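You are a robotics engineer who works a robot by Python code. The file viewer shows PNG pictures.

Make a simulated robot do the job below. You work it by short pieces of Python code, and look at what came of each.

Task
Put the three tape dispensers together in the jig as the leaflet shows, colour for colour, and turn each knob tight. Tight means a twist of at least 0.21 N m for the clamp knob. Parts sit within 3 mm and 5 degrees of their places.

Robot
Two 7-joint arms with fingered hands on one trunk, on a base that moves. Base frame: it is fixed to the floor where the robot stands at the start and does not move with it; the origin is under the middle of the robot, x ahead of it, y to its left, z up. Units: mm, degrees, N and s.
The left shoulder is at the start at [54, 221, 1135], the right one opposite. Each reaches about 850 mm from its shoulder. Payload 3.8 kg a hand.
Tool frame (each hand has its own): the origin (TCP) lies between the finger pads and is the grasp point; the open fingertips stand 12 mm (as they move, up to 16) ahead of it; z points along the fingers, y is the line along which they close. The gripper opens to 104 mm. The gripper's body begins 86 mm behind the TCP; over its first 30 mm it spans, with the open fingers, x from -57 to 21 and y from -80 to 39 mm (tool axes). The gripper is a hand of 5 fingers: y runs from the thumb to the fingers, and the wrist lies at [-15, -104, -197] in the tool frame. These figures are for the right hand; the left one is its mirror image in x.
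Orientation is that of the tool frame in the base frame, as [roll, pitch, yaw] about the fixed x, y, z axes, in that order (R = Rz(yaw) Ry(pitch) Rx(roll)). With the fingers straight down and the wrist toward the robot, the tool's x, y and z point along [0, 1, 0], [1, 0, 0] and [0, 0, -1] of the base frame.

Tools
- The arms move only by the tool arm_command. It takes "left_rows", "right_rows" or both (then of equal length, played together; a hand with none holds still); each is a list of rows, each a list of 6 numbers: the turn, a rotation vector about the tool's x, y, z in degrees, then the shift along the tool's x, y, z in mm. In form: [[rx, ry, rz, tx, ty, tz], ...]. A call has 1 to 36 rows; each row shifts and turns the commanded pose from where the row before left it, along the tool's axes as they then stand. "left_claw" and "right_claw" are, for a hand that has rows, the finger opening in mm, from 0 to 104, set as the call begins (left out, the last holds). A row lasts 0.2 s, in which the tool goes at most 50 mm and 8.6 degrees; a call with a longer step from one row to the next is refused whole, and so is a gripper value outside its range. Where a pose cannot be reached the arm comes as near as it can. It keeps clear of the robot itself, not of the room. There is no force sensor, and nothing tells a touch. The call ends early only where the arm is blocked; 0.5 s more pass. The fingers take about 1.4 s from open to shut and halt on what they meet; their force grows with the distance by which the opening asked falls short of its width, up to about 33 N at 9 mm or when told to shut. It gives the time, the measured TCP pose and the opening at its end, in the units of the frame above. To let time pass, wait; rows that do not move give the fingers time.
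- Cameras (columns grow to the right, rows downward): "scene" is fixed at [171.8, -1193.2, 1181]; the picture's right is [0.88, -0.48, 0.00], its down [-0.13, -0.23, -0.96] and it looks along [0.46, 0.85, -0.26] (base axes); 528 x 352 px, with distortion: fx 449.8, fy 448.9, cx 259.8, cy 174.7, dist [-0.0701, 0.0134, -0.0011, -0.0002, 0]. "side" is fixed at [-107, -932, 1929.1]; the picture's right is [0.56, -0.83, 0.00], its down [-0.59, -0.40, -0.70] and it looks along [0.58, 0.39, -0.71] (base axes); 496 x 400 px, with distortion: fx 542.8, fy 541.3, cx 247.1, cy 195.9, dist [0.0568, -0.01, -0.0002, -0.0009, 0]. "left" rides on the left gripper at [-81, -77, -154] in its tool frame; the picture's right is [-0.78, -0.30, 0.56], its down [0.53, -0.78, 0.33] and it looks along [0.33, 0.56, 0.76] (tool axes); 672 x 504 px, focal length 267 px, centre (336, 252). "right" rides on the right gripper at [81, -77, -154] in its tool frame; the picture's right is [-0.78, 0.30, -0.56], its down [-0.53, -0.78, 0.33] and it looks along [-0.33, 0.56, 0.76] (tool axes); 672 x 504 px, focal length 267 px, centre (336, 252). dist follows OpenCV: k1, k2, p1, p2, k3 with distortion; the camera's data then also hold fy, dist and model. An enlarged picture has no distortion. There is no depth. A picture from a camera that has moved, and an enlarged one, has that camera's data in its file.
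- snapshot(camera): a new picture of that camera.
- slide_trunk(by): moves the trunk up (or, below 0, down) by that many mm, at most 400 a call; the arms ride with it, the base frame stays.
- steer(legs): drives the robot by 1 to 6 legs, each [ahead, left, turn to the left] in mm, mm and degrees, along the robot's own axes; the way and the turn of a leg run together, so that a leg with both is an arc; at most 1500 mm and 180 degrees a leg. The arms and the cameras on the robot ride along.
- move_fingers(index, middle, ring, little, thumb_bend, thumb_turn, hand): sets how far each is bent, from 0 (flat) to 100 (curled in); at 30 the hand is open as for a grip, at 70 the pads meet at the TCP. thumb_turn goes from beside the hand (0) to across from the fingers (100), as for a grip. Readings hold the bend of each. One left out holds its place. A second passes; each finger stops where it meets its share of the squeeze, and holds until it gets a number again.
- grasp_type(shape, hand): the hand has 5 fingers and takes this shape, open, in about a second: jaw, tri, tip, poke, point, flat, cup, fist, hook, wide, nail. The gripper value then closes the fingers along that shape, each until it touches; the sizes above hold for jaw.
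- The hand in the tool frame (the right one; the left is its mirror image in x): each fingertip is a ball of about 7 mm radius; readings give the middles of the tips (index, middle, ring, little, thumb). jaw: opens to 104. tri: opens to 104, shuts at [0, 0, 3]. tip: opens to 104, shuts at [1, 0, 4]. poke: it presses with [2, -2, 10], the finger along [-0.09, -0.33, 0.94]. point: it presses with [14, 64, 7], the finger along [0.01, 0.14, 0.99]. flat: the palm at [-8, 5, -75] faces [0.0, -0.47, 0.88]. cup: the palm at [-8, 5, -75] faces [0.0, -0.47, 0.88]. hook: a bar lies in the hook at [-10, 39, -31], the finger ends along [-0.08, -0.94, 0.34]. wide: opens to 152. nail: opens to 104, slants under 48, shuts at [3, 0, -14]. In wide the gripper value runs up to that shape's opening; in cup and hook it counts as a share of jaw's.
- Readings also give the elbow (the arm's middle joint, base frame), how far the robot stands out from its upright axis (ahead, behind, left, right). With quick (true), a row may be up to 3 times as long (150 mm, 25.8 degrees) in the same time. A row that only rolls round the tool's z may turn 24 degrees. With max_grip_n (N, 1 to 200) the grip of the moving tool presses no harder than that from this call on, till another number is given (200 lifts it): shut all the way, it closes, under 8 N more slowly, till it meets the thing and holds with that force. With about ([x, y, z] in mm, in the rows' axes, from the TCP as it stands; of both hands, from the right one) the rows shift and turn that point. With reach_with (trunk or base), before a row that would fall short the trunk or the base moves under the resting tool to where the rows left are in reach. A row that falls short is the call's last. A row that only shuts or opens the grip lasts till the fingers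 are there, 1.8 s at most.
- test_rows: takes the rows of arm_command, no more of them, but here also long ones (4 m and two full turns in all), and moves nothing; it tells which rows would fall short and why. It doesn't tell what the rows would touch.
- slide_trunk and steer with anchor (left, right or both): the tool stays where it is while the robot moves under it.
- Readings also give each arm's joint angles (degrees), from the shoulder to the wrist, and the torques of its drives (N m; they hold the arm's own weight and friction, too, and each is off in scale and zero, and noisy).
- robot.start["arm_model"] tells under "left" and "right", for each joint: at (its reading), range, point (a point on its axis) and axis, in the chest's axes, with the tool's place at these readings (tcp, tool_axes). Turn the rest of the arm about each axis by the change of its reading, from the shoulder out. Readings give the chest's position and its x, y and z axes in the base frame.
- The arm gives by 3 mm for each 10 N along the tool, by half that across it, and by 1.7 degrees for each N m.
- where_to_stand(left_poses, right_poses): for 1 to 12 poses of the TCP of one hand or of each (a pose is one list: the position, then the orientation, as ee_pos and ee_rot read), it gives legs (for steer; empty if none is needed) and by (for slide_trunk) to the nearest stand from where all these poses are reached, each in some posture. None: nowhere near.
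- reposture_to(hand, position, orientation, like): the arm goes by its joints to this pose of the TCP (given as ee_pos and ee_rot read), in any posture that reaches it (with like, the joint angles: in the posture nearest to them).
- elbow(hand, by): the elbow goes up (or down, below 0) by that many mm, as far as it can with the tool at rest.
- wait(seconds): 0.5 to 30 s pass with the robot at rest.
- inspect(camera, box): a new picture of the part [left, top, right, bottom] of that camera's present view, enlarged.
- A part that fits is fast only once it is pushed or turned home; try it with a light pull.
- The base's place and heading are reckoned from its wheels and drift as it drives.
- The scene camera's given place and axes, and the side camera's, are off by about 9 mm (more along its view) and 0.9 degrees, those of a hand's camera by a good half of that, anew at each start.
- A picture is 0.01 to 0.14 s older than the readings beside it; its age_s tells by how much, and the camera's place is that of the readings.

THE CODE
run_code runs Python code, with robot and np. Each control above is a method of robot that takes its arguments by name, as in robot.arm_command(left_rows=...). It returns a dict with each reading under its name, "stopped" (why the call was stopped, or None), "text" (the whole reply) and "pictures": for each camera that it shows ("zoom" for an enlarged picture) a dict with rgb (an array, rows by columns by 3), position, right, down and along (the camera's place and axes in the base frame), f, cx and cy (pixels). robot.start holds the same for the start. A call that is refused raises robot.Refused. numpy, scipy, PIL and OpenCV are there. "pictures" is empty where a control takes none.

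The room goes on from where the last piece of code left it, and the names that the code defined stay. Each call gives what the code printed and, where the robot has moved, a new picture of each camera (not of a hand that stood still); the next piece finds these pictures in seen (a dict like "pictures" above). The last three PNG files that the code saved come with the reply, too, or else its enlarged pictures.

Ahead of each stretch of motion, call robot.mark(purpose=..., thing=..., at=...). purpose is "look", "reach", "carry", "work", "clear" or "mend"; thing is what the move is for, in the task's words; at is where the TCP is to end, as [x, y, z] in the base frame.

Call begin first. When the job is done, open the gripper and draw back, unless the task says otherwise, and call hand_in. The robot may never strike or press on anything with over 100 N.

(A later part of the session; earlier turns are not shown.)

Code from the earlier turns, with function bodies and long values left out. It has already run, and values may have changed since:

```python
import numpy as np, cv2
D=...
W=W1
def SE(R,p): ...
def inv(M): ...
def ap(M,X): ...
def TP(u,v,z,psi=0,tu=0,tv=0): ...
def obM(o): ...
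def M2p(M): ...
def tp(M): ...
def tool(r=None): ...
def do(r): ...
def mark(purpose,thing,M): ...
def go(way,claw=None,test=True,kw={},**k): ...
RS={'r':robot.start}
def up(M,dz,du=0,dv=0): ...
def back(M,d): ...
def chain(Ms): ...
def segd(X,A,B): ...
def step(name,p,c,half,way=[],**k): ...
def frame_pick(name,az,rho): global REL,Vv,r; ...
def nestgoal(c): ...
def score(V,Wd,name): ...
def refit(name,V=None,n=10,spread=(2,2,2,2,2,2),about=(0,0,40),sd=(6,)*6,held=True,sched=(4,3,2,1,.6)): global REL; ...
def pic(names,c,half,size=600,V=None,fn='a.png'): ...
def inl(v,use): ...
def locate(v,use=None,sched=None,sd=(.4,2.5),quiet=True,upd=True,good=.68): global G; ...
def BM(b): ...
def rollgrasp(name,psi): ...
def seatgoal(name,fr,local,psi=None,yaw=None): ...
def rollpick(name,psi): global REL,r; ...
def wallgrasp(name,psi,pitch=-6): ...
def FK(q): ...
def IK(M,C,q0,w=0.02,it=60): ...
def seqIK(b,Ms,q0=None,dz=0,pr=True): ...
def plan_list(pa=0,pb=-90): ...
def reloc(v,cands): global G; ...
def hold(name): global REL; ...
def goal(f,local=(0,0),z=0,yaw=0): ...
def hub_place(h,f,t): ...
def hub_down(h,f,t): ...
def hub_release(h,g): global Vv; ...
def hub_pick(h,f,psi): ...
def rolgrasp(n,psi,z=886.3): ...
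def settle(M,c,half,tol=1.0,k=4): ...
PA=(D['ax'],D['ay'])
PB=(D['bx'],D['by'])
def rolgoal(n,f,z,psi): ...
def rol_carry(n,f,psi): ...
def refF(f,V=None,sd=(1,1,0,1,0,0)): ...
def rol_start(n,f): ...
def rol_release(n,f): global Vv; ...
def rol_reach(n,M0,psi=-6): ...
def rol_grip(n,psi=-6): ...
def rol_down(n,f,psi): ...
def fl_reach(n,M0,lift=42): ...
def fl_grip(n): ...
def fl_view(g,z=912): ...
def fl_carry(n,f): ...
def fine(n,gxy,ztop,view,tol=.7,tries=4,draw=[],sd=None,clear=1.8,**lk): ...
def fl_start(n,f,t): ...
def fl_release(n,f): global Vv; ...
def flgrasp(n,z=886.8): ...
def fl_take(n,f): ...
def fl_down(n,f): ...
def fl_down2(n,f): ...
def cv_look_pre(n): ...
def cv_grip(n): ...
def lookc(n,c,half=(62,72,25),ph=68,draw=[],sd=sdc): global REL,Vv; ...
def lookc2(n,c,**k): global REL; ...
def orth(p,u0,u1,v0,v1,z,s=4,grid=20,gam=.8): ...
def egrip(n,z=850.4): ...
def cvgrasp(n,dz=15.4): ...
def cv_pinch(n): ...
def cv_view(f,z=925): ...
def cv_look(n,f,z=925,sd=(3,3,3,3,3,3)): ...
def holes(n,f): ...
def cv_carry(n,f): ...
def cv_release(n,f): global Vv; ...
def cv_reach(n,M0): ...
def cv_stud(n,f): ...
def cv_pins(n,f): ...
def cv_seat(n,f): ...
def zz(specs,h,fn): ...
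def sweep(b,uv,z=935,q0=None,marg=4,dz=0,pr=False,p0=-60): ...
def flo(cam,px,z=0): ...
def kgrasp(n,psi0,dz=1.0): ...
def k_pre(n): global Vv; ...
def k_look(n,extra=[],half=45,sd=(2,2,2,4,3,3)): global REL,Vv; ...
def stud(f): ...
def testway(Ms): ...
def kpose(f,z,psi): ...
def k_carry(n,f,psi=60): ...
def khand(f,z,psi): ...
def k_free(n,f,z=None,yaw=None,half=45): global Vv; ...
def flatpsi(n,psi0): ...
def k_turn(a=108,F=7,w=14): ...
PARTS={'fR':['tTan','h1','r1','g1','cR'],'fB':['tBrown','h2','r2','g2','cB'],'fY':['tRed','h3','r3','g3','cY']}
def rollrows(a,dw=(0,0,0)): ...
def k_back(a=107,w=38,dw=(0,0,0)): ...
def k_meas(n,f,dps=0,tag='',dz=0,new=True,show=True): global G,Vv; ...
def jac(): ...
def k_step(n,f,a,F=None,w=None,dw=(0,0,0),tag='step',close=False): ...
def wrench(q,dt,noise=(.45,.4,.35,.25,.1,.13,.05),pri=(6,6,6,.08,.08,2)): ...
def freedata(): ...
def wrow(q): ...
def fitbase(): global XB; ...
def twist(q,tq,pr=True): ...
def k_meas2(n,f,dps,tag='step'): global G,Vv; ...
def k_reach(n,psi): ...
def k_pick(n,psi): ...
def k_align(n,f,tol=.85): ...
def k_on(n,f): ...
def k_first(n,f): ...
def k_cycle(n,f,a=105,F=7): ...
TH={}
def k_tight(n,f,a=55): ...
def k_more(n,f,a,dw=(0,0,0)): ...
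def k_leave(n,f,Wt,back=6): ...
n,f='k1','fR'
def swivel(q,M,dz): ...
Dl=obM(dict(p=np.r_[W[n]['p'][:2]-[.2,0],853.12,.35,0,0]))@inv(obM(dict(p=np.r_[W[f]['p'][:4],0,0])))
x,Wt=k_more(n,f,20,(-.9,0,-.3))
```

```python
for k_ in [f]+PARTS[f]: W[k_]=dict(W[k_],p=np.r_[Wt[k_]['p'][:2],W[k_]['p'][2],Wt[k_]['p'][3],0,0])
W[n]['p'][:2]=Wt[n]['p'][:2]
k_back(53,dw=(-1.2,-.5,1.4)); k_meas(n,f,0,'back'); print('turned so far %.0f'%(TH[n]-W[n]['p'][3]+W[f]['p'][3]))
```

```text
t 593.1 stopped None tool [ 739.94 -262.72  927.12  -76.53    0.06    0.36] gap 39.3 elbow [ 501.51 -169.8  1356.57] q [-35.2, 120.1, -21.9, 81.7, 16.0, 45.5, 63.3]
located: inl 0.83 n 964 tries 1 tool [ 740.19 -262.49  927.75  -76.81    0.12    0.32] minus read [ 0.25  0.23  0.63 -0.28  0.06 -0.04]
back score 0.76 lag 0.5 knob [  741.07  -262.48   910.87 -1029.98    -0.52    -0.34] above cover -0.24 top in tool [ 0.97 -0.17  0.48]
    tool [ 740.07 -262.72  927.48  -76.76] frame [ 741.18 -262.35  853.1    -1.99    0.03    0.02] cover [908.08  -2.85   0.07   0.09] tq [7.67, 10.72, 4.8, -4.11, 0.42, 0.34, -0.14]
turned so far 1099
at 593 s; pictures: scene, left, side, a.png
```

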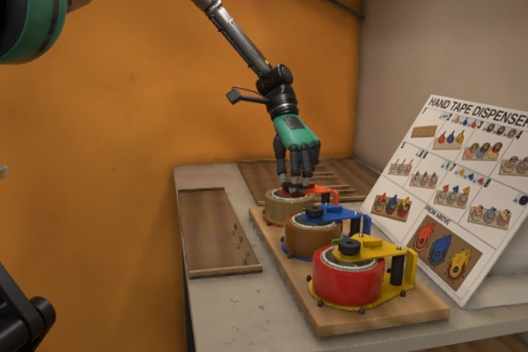

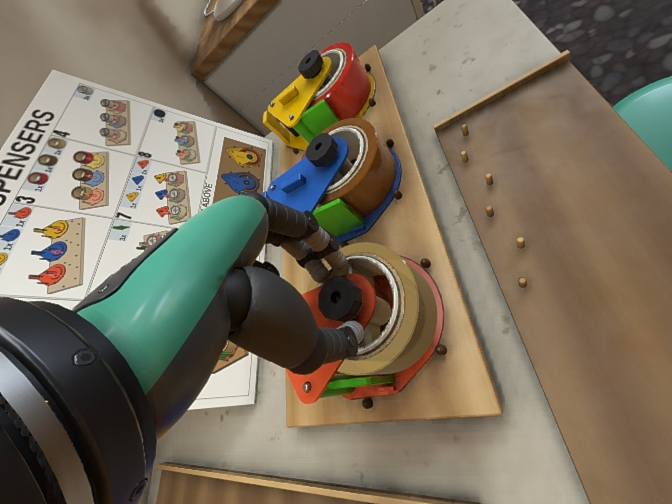

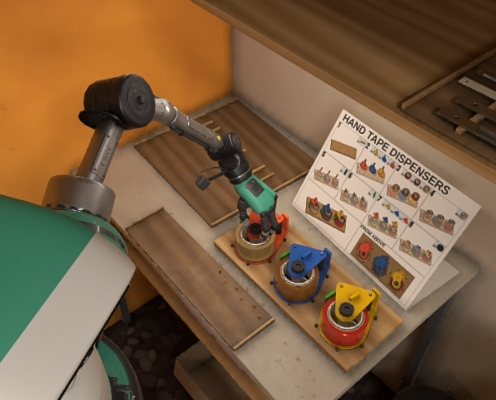

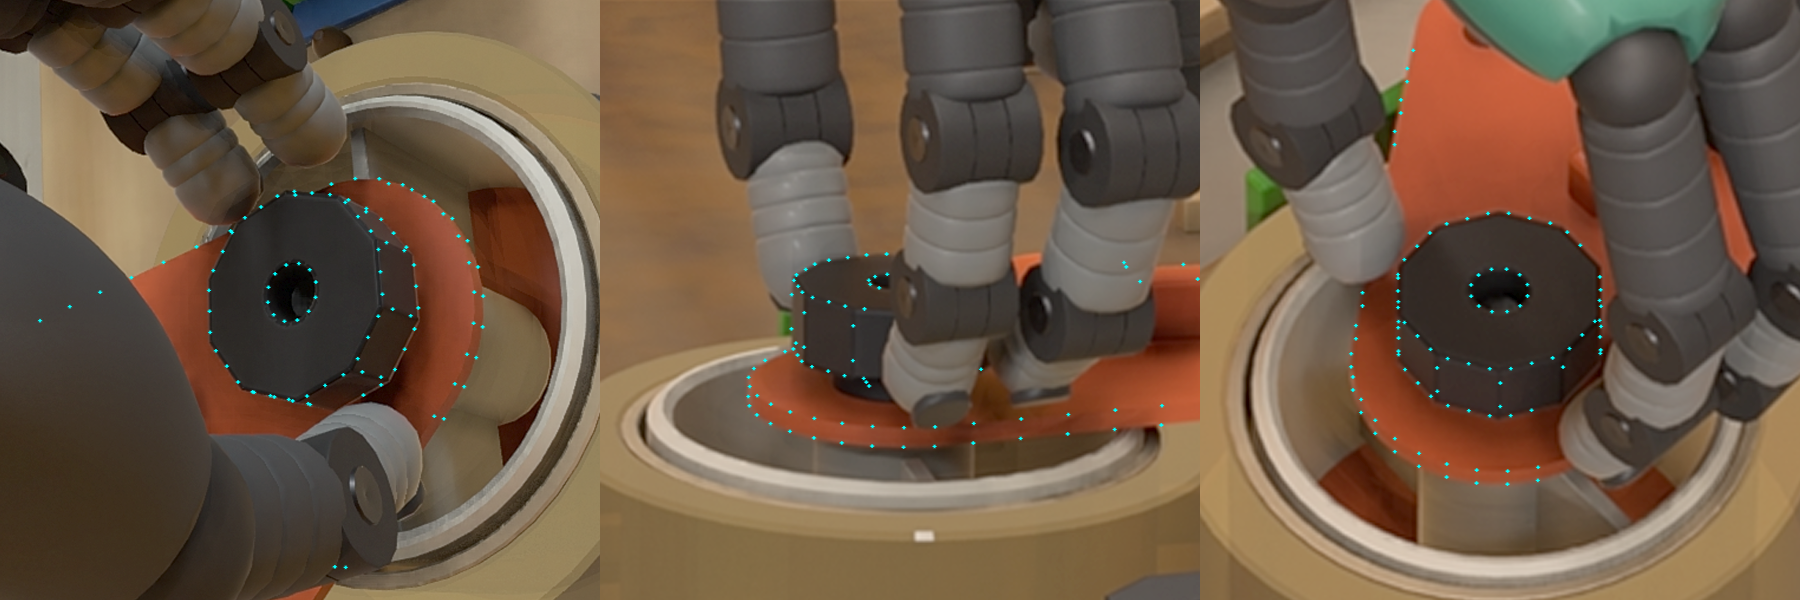

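```python
fitbase(); R_=tool()[:3,:3]; e=np.array([.3,.9,-.9])
do(robot.arm_command(left_rows=[[0,0,0,*map(float,R_.T@e)],[0]*6,[0]*6]+rollrows(30,(0,0,-.6)),left_claw=10,max_grip_n=22))
y0=W[n]['p'][3]; x,Wt=k_meas2(n,f,-30); print('    total %.0f'%(TH[n]-Wt[n]['p'][3]+Wt[f]['p'][3]))
```

```text
base [-0.73  0.    0.01 -0.12 -0.12] n 41 sd [0.06 0.06 0.03]
t 594.5 stopped None tool [ 742.93 -260.03  924.38 -106.66    0.11   -0.1 ] gap 21.5 elbow [ 528.86 -197.47 1326.7 ] q [-55.2, 122.0, -5.2, 65.0, 6.7, 67.0, 48.4]
located: inl 0.80 n 910 tries 1 tool [ 743.1  -261.58  925.56 -106.47    0.18   -0.1 ] minus read [ 0.17 -1.55  1.18  0.19  0.08  0.01]
step score 0.80 knob turned -4.6 of -30.0 knob [  740.98  -262.06   911.05 -1034.56     0.14     0.6 ] rel. frame -1032.4 top in tool [-1.74  1.3  -1.63]
    tool [ 743.19 -261.35  925.55 -106.5 ] frame [ 741.3  -262.12  853.09   -2.18    0.15    0.03] cover [ 740.98 -261.89  908.13   -3.12    0.08    0.02] tips [[-9.9, 18.9, 4.3], [9.2, 16.7, 2.7]] [-8.0, -18.7, 2.9]
    dt [-0.35  1.19 -0.  ] force [-4.6  2.3 -0.4] twist 0.244 +- 0.054
    total 1103
at 594 s; pictures: scene, left, side, a.png
```

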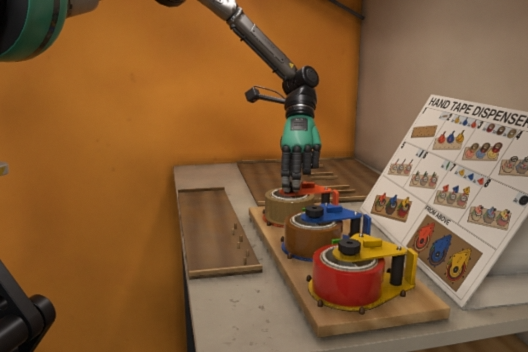

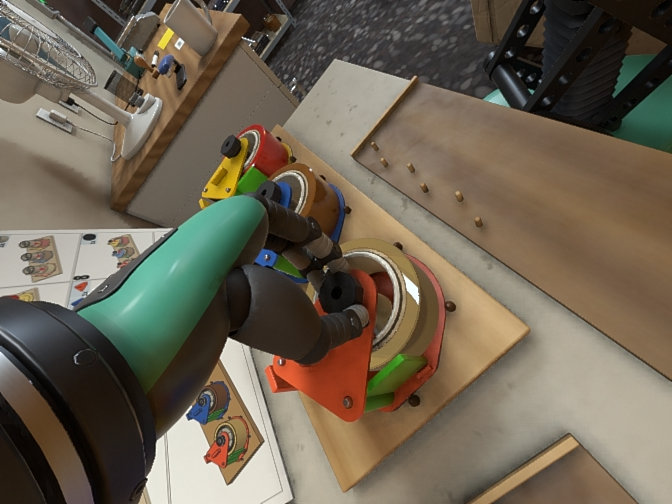

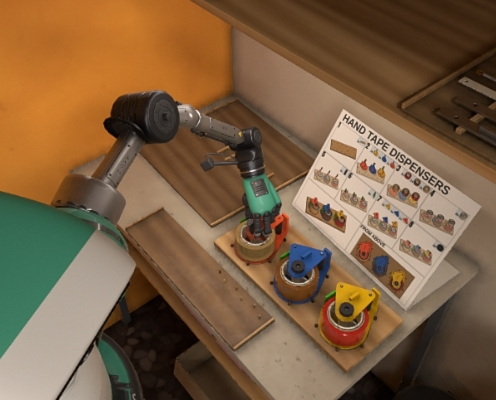

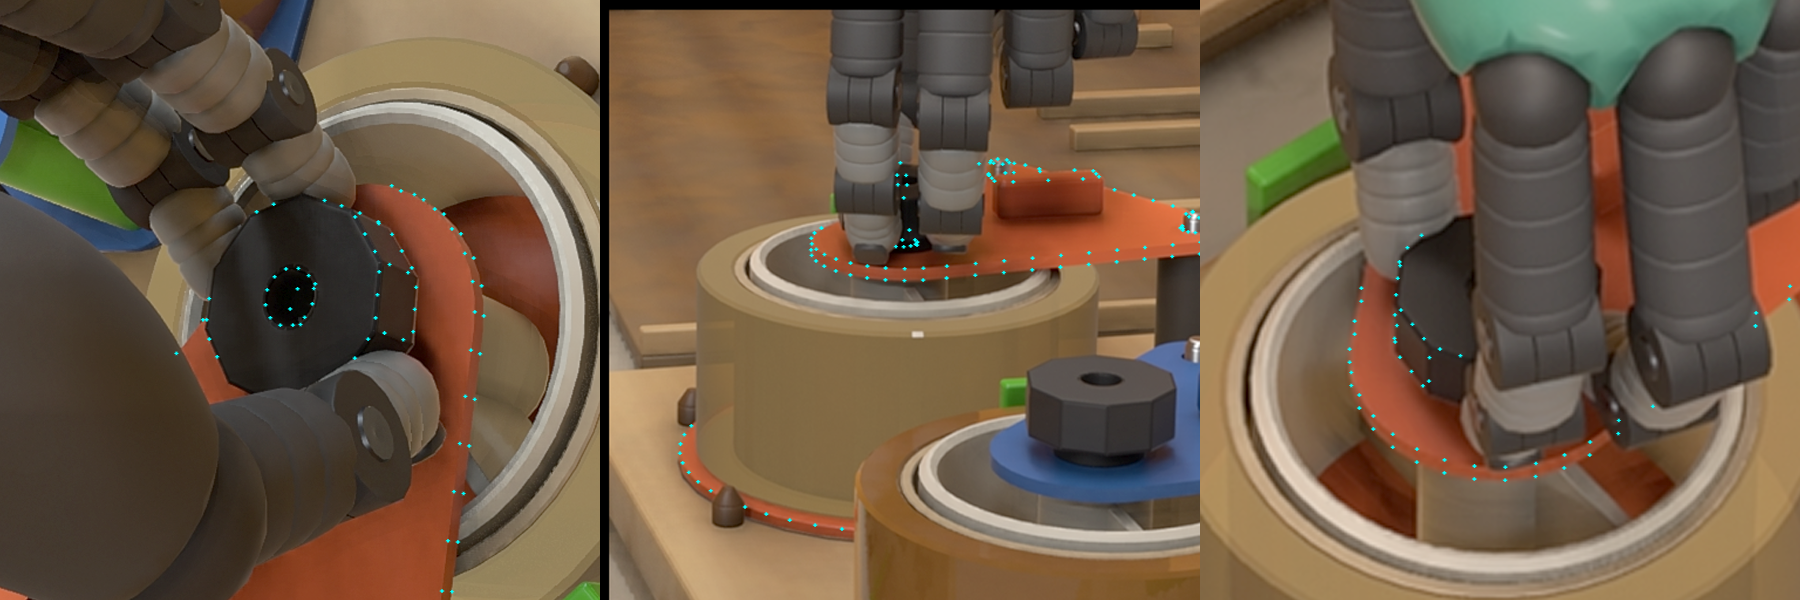

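```python
x,Wt=k_more(n,f,22,(0,0,-.1))
```

```text
t 595.3 stopped None tool [ 743.25 -264.77  926.55 -128.6    -0.07   -0.03] gap 20.3 elbow [ 549.87 -229.6  1306.11] q [-66.6, 127.0, 2.5, 54.3, 1.5, 80.3, 35.1]
located: inl 0.77 n 401 tries 1 tool [ 744.77 -264.02  925.46 -128.58   -0.05    0.89] minus read [ 1.53  0.75 -1.09  0.02  0.01  0.92]
step score 0.82 knob turned -2.3 of -10.0 knob [  740.26  -261.79   911.84 -1048.87     0.14    -0.54] rel. frame -1046.6 top in tool [-4.24  1.06 -2.1 ]
    tool [ 744.07 -263.66  925.84 -128.63] frame [ 741.29 -262.14  853.98   -2.22    0.02   -0.77] cover [ 740.25 -261.59  908.89   -3.12   -0.13   -0.9 ] tips [[-9.9, 18.9, 4.3], [9.7, 13.7, 1.9]] [-0.5, -19.0, 2.4]
    dt [-0.9   1.24 -0.06] force [-5.6  2.3 -0.4] twist 0.365 +- 0.054
    total 1117 this step -14.3
at 595 s; pictures: scene, left, side, a.png
```

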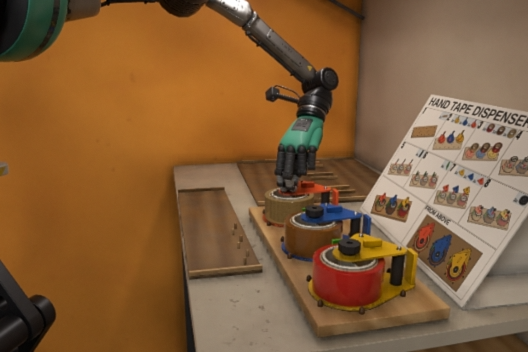

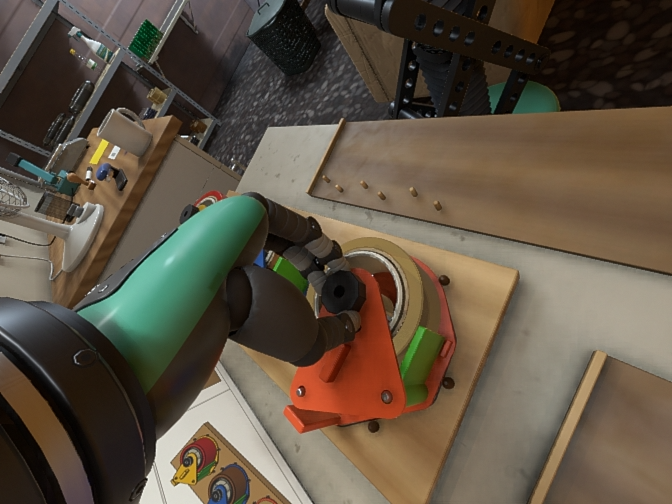

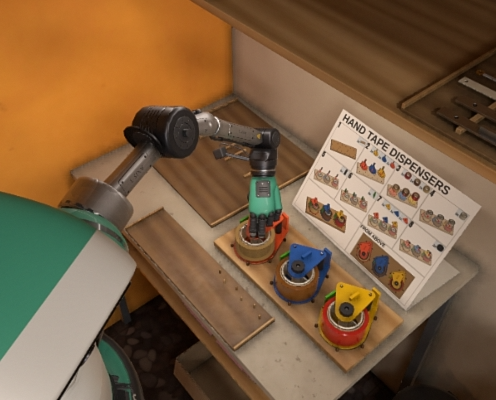

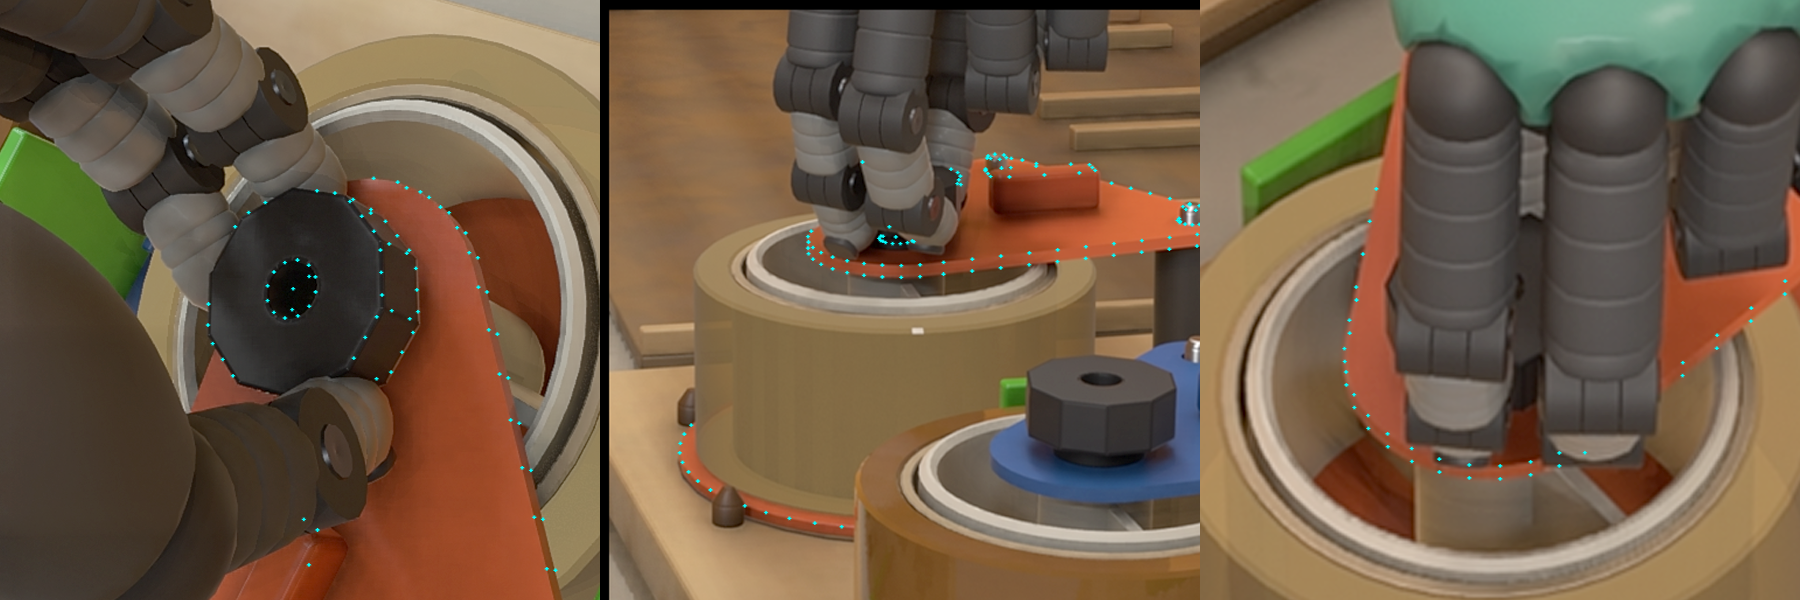

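```python
relL=Wt[n]['p'][3]-Wt[f]['p'][3]
R_=tool()[:3,:3]; e=np.array([-2.9,2.0,1.2])
do(robot.arm_command(left_rows=[[0]*6,[0,0,-8.4,*map(float,R_.T@e)]]+[[0,0,-20.5,0,0,0]]*3,left_claw=38))
k_meas(n,f,0,'back'); print('turned so far %.0f'%(TH[n]-W[n]['p'][3]+W[f]['p'][3]),'rel',W[n]['p'][3]-W[f]['p'][3],'under load',relL)
```

```text
t 597.7 stopped None tool [ 738.54 -260.68  927.79  -59.03   -0.13    0.77] gap 37.3 elbow [ 486.32 -160.03 1376.4 ] q [-25.9, 119.9, -30.1, 91.1, 23.5, 31.0, 68.6]
located: inl 0.87 n 833 tries 1 tool [ 736.46 -261.14  927.36  -58.99   -0.15    0.3 ] minus read [-2.08 -0.46 -0.43  0.04 -0.02 -0.47]
back score 0.74 lag -0.1 knob [  741.12  -262.35   910.84 -1048.98    -0.32     0.52] above cover -0.25 top in tool [3.47 3.46 0.42]
    tool [ 736.51 -261.07  927.41  -59.02] frame [ 741.33 -262.16  853.08   -2.11    0.05    0.04] cover [908.07  -2.94   0.12   0.11] tq [6.63, 10.8, 4.82, -3.64, 0.25, 0.29, -0.14]
turned so far 1117 rel -1046.8793886483074 under load -1046.6439568428432
at 598 s; pictures: scene, left, side, a.png
```

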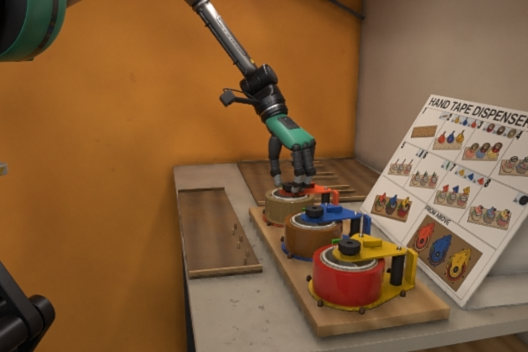

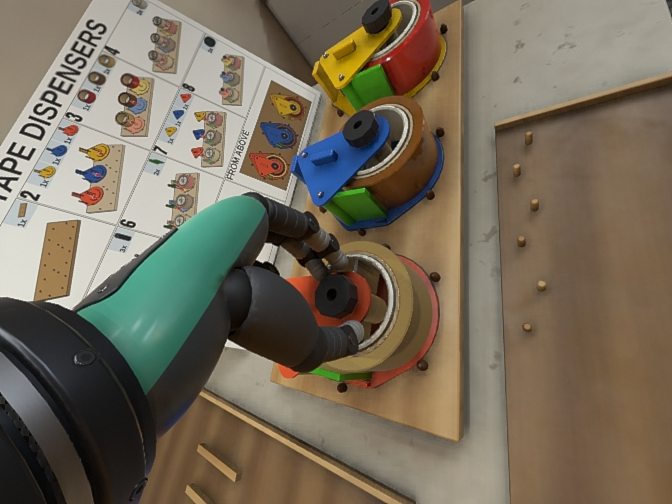

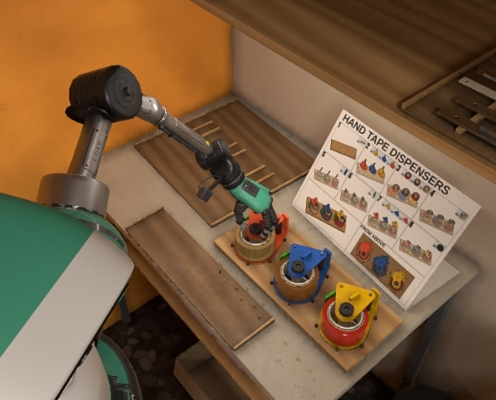

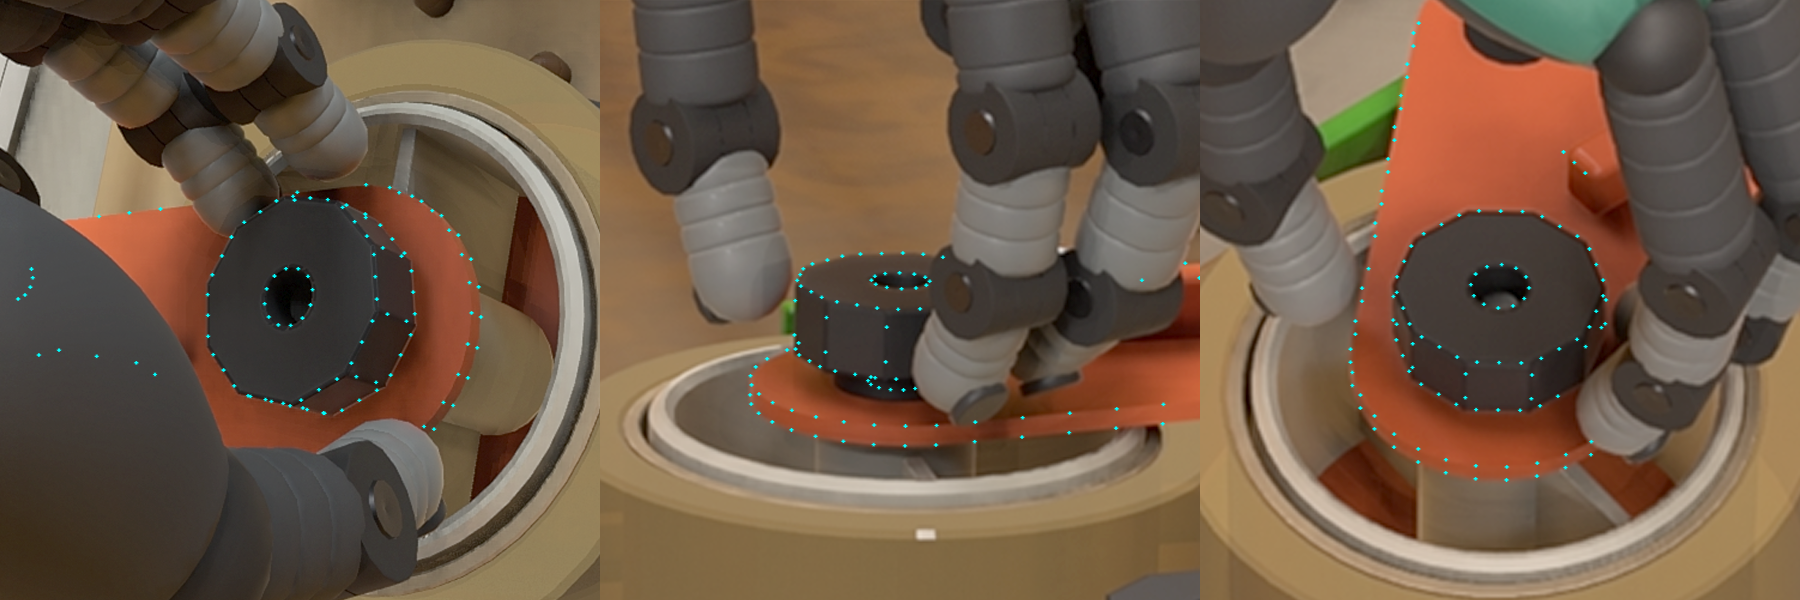

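```python
fitbase(); R_=tool()[:3,:3]
do(robot.arm_command(left_rows=[[0,0,0,*map(float,R_.T@[2.2,-.3,-.8])]]))
do(robot.arm_command(left_rows=[[0]*6,[0]*6]+rollrows(34,(-.9,0,-.6)),left_claw=10,max_grip_n=26))
x,Wt=k_meas2(n,f,-30); print('    total %.0f'%(TH[n]-Wt[n]['p'][3]+Wt[f]['p'][3]))
```

```text
base [-0.72 -0.    0.   -0.12 -0.12] n 42 sd [0.07 0.07 0.03]
t 598.3 stopped None tool [ 739.14 -260.83  926.91  -59.02   -0.05    0.13] gap 37.3 elbow [ 481.35 -159.38 1373.8 ] q [-26.6, 119.8, -29.5, 90.6, 23.4, 31.3, 68.7]
t 600.2 stopped None tool [ 743.11 -261.97  925.    -92.22    0.1     0.04] gap 21.0 elbow [ 510.01 -179.28 1340.68] q [-45.6, 119.0, -11.5, 72.5, 8.3, 57.1, 57.1]
located: inl 0.77 n 1078 tries 1 tool [ 744.02 -261.7   925.66  -92.35    0.1     0.07] minus read [ 0.9   0.26  0.66 -0.14 -0.    0.03]
step score 0.70 knob turned -1.6 of -30.0 knob [  740.97  -261.81   911.3  -1050.57    -0.01    -0.24] rel. frame -1048.1 top in tool [-3.02  0.77 -1.34]
    tool [ 743.94 -261.16  926.08  -92.37] frame [ 741.68 -261.64  853.42   -2.49    0.26   -0.36] cover [ 740.99 -261.54  908.45   -3.4     0.17   -0.35] tips [[-8.4, 19.7, 3.6], [10.1, 13.8, 1.7]] [-6.9, -19.3, 1.9]
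    dt [-0.95  1.77 -0.01] force [-8.4 -0.  -0.2] twist 0.390 +- 0.054
    total 1119
at 600 s; pictures: scene, left, side, a.png
```

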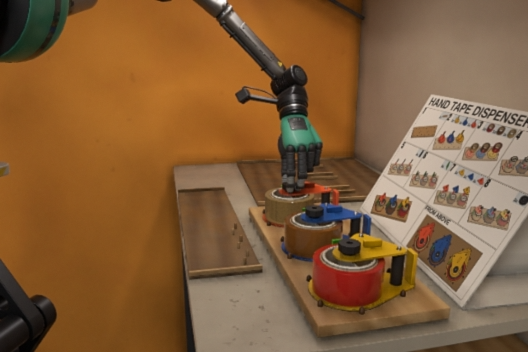

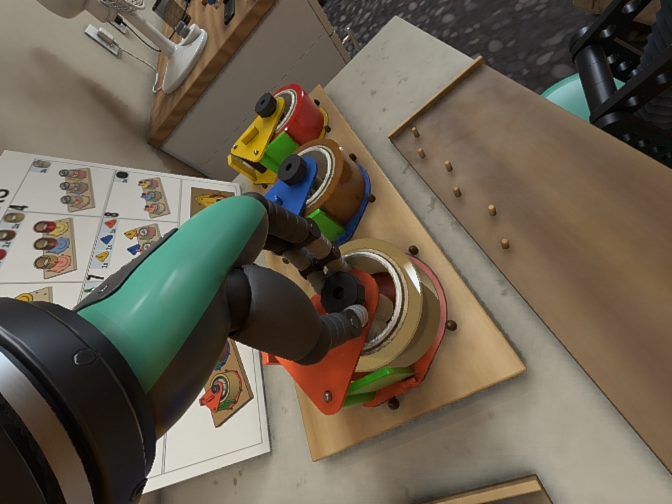

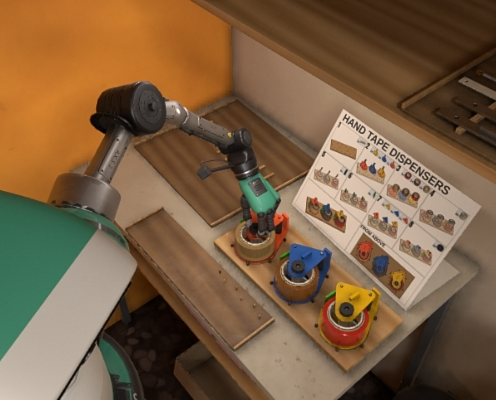

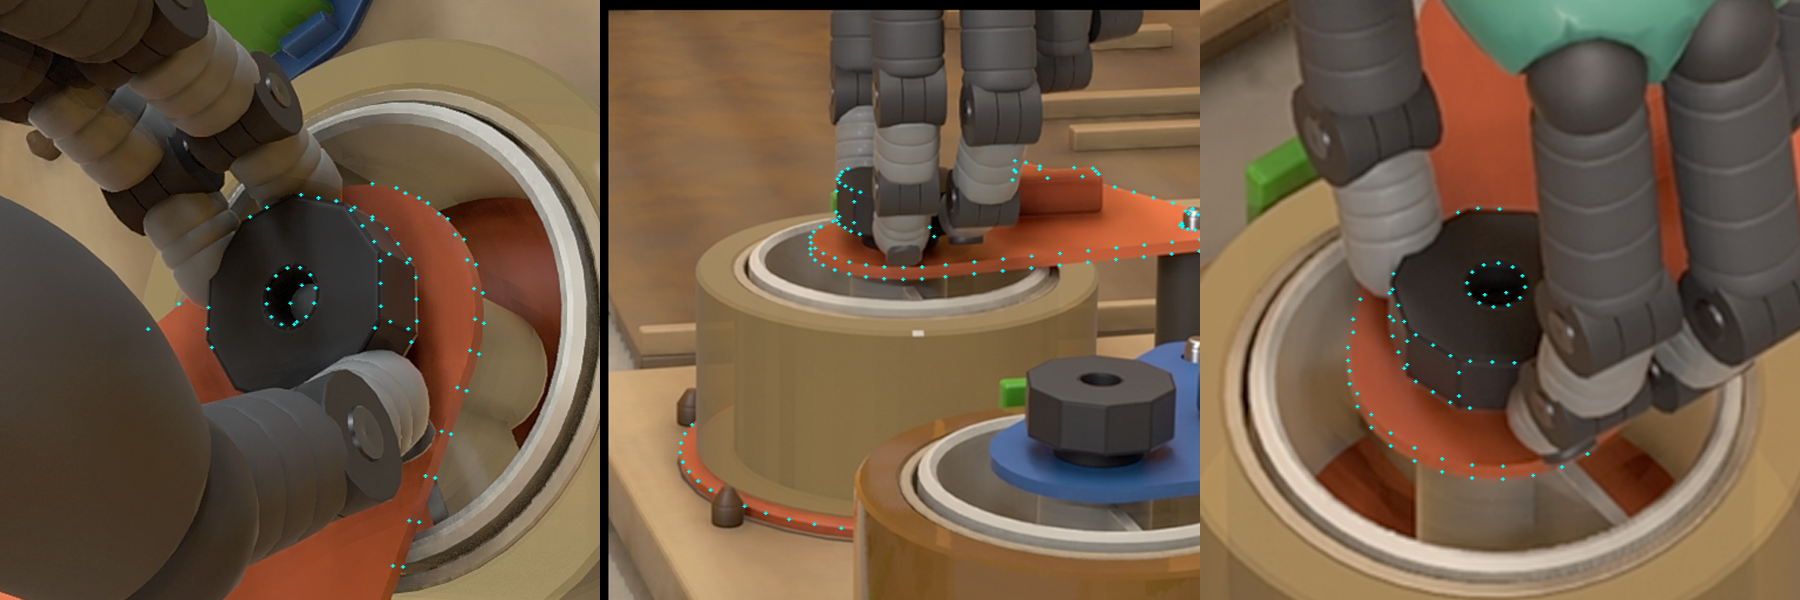

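```python
do(robot.arm_command(left_rows=[[0,0,8,0,0,.4],[0,0,8,0,0,.3]],max_grip_n=30)); y0=W[n]['p'][3]
x,Wt=k_meas2(n,f,-16); print('    total %.0f'%(TH[n]-Wt[n]['p'][3]+Wt[f]['p'][3]),RS['r']['left_joint torques'])
```

```text
t 601.3 stopped None tool [ 744.66 -261.48  926.78 -108.47    0.03   -0.26] gap 20.5 elbow [ 528.75 -196.6  1324.43] q [-56.0, 121.2, -2.9, 64.0, 4.3, 68.2, 48.2]
located: inl 0.76 n 863 tries 1 tool [ 743.8  -262.55  925.37 -108.34   -0.15    0.04] minus read [-0.86 -1.07 -1.41  0.13 -0.18  0.3 ]
step score 0.72 knob turned -14.3 of -16.0 knob [  740.75  -261.79   911.59 -1064.84     0.19    -0.35] rel. frame -1062.3 top in tool [-2.92  0.86 -1.95]
    tool [ 743.69 -261.95  925.77 -108.33] frame [ 741.6  -261.74  853.61   -2.5     0.18   -0.53] cover [ 740.8  -261.48  908.56   -3.43    0.15   -0.54] tips [[-6.9, 18.4, 4.3], [10.1, 13.8, 1.7]] [-2.8, -19.3, 1.9]
    dt [-1.19  1.78 -0.09] force [-8.4  1.1 -0.3] twist 0.508 +- 0.054
    total 1133 [5.91, 4.83, 1.62, 0.08, -0.69, 2.15, -0.21]
at 601 s; pictures: scene, left, side, a.png
```

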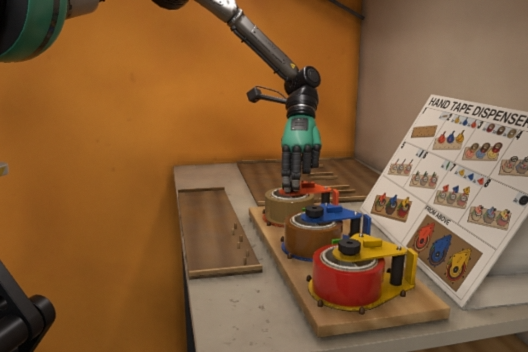

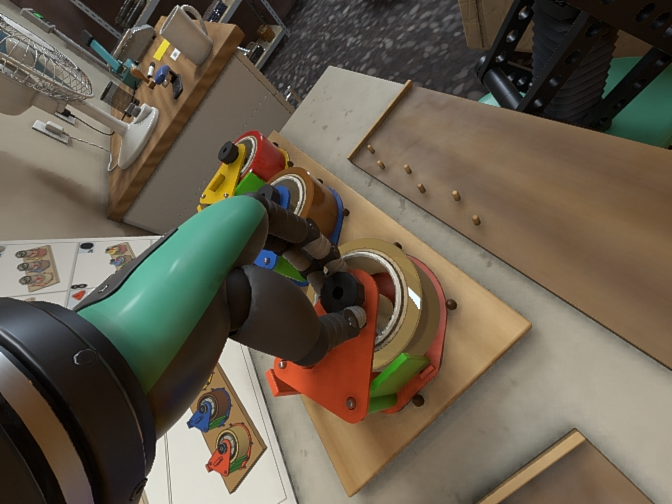

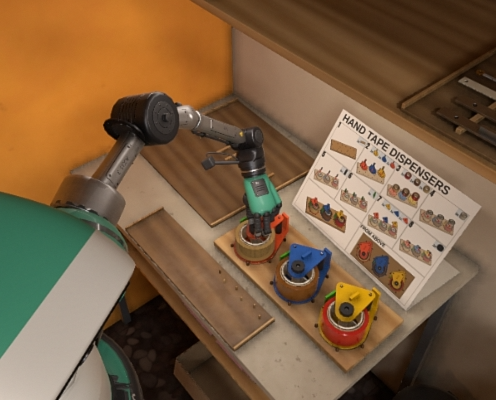

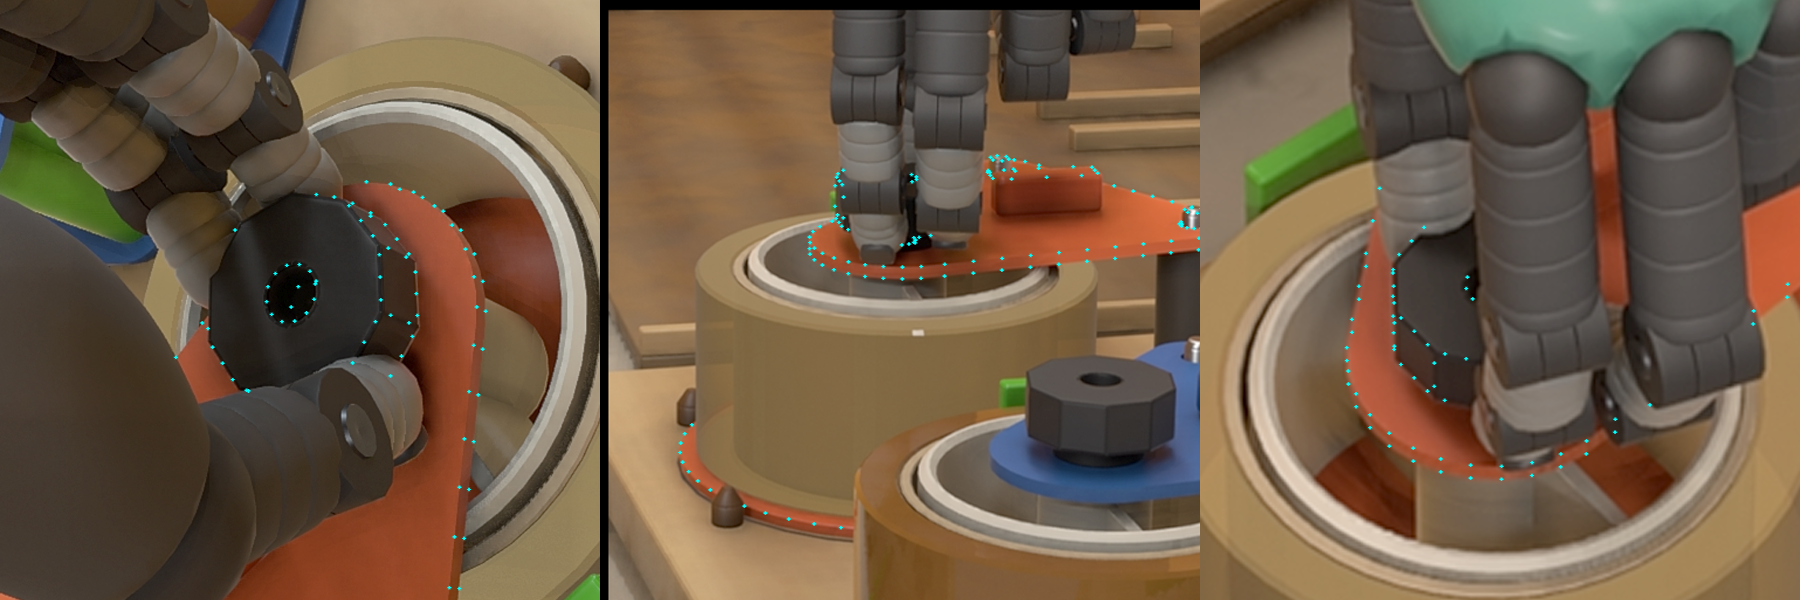

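```python
k_leave(n,f,Wt,back=3)
def k_over(n,f,psi0):
    ps=flatpsi(n,psi0); p=W[n]['p']; M=tool(); Mg=TP(p[0],p[1],927.0,ps)@SE(np.eye(3),[-1.0,-1.0,0]); mark('reach','clamp knob',Mg)
    way=[up(M,8),up(Mg,25),up(Mg,17)]; res=chain(way+[Mg]); print(res); assert res.startswith('every')
    go(way,claw=38,vmax=40,wmax=8,acc=12,blend=10); k_meas(n,f,0,'free')
n,f='k2','fB'; k_over(n,f,-50)
```

```text
t 603.4 stopped None tool [ 738.42 -260.34  941.89 -105.83   -0.05    0.17] gap 36.2 elbow [ 519.89 -189.68 1337.28] q [-49.1, 120.8, -7.4, 67.7, 3.5, 67.0, 51.2]
located: inl 0.79 n 846 tries 1 tool [ 739.85 -260.34  941.69 -106.45   -0.08   -0.05] minus read [ 1.43 -0.   -0.2  -0.62 -0.03 -0.22]
free score 0.76 lag -1.0 knob [  741.43  -261.81   910.94 -1065.82     0.28     0.45] above cover -0.14 top in tool [ 2.12  0.94 15.1 ]
    tool [ 739.77 -260.4   942.17 -106.44] frame [ 741.63 -261.79  853.18   -2.45    0.03    0.02] cover [908.06  -3.3    0.03   0.06] tq [9.69, 7.71, 4.0, -4.16, 0.58, 0.29, -0.08]
knob rel. frame -1063.3660040704892 under load -1062.3387228829201
    dt [ 0.06 -0.05  0.04] force [ 0.1  0.  -0. ] twist -0.055 +- 0.054
every row is in reach
t 606.0 stopped None tool [ 739.49 -414.11  944.9   -48.44    0.12    0.46] gap 37.1 elbow [ 510.41 -209.07 1398.39] q [-34.5, 129.5, -9.2, 106.2, 29.3, 4.4, 85.2]
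located: inl 0.85 n 1013 tries 1 tool [ 738.17 -413.38  945.06  -47.93    0.06    0.48] minus read [-1.32  0.72  0.16  0.51 -0.06  0.02]
free score 0.78 lag -2.7 knob [  741.33  -413.05   910.94 -1076.97    -0.4      0.1 ] above cover -0.17 top in tool [ 2.77  1.92 17.96]
    tool [ 738.16 -413.39  945.05  -47.93] frame [ 741.43 -413.17  853.25   -1.68   -0.01   -0.07] cover [908.08  -2.45  -0.09   0.09] tq [9.71, 7.02, 5.86, -3.3, -0.03, 0.03, -0.16]
at 606 s; pictures: scene, left, side, a.png
```

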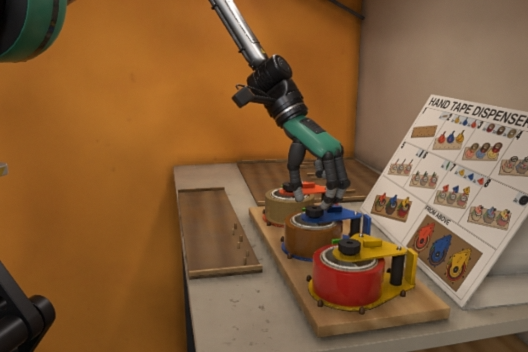

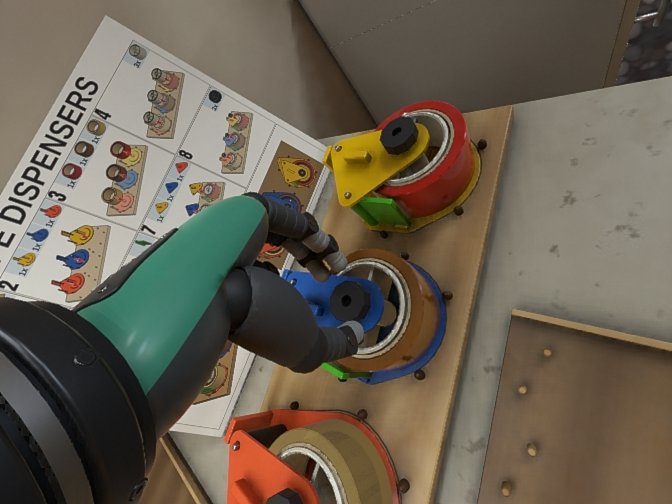

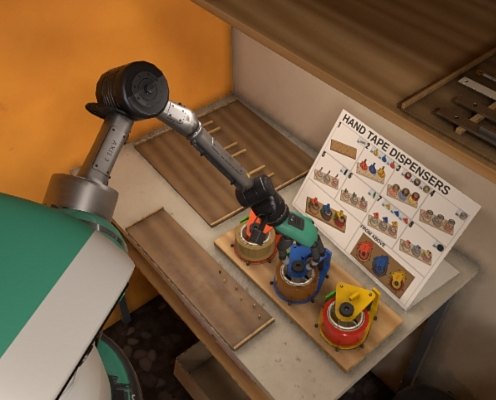

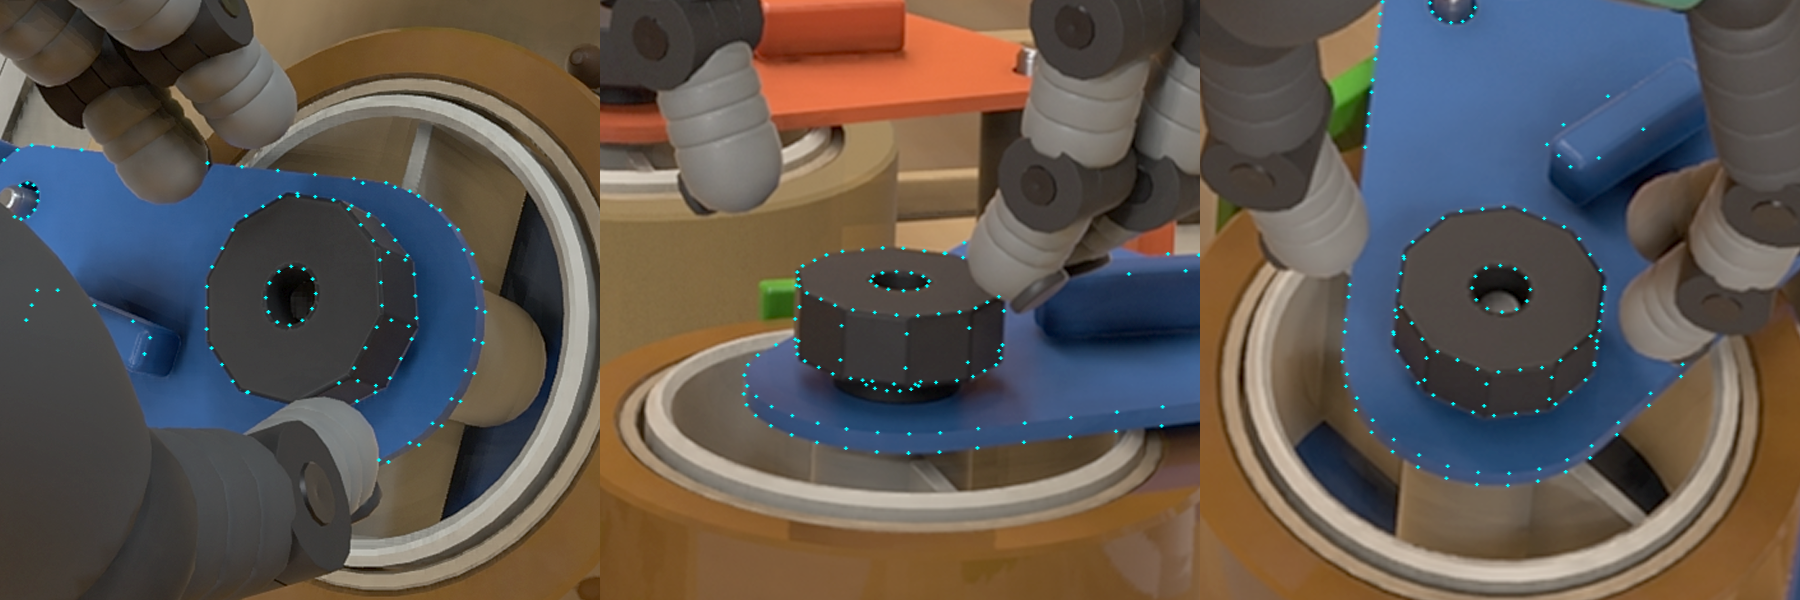

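```python
def k_down(n,f,kc=(1.6,1.0)):
    p=W[n]['p']; ps=flatpsi(n,tp(tool())[3]); Mg=TP(p[0],p[1],927.2,ps)@SE(np.eye(3),[-kc[0],-kc[1],0])
    go([up(Mg,12),Mg],vmax=7,acc=3.5,blend=2); k_meas(n,f,0,'free'); return ap(inv(tool())@obM(W[n]),[0,0,D['kn_h']])
def k_nip(n,f,a=30,dw=(0,0,-.6),pre=None):
    mark('work','clamp knob',tool()); R_=tool()[:3,:3]
    r0=[0]*6 if pre is None else [0,0,0,*map(float,R_.T@np.array(pre))]
    do(robot.arm_command(left_rows=[r0,[0]*6,[0]*6,[0]*6]+[[0,0,a/3,*map(float,R_.T@np.array(dw)/3)]]*3,left_claw=10,max_grip_n=28))
    x,Wt=k_meas2(n,f,-a+4); print('    total %.0f'%(TH[n]-Wt[n]['p'][3]+Wt[f]['p'][3])); return x,Wt
fitbase(); kt=k_down(n,f); print(kt)
if abs(kt[0]-1.3)<2 and abs(kt[1]-1)<2.2 and -2.2<kt[2]<.8: x,Wt=k_nip(n,f,30,dw=(-.6,0,-.5))
```

```text
base [-0.72  0.    0.   -0.11 -0.12] n 44 sd [0.07 0.07 0.03]
t 607.2 stopped None tool [ 739.25 -412.58  926.84  -50.73   -0.27   -0.22] gap 37.1 elbow [ 510.76 -201.08 1378.95] q [-38.8, 126.2, -5.8, 103.6, 27.0, 5.1, 82.0]
located: inl 0.87 n 959 tries 1 tool [ 741.09 -413.58  927.09  -51.06   -0.11   -0.4 ] minus read [ 1.84 -0.99  0.25 -0.34  0.17 -0.18]
free score 0.79 lag 1.5 knob [  741.28  -413.07   910.97 -1075.47    -0.37     0.25] above cover -0.14 top in tool [ 0.58 -0.33 -0.01]
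    tool [ 741.1  -413.59  927.09  -51.07] frame [ 741.46 -413.17  853.25   -1.66   -0.     -0.08] cover [908.09  -2.35  -0.05   0.11] tq [10.25, 6.65, 5.8, -2.59, 0.03, -0.07, -0.13]
[ 0.58 -0.33 -0.01]
t 609.8 stopped None tool [ 742.04 -413.22  926.9   -81.06    0.13   -0.52] gap 17.7 elbow [ 531.27 -225.26 1366.74] q [-47.4, 129.5, -1.8, 89.7, 16.3, 31.9, 71.4]
located: inl 0.77 n 793 tries 1 tool [ 743.15 -412.29  926.13  -80.86   -0.04   -0.07] minus read [ 1.11  0.93 -0.76  0.2  -0.17  0.46]
step score 0.64 knob turned -1.8 of -26.0 knob [  740.35  -413.33   911.23 -1077.26     0.17     0.16] rel. frame -1075.6 top in tool [-2.51  0.46 -1.28]
    tool [ 742.8  -412.52  926.08  -80.75] frame [ 740.9  -413.18  853.45   -1.68    0.5    -0.15] cover [ 739.96 -413.12  908.34   -2.67   -0.02   -0.08] tips [[-10.5, 17.1, 4.2], [12.2, 12.9, 2.6]] [-8.4, -18.1, 2.4]
    dt [-0.09  1.42 -0.04] force [-5.4  1.6 -0.3] twist 0.318 +- 0.055
    total 1111
at 610 s; pictures: scene, left, side, a.png
```

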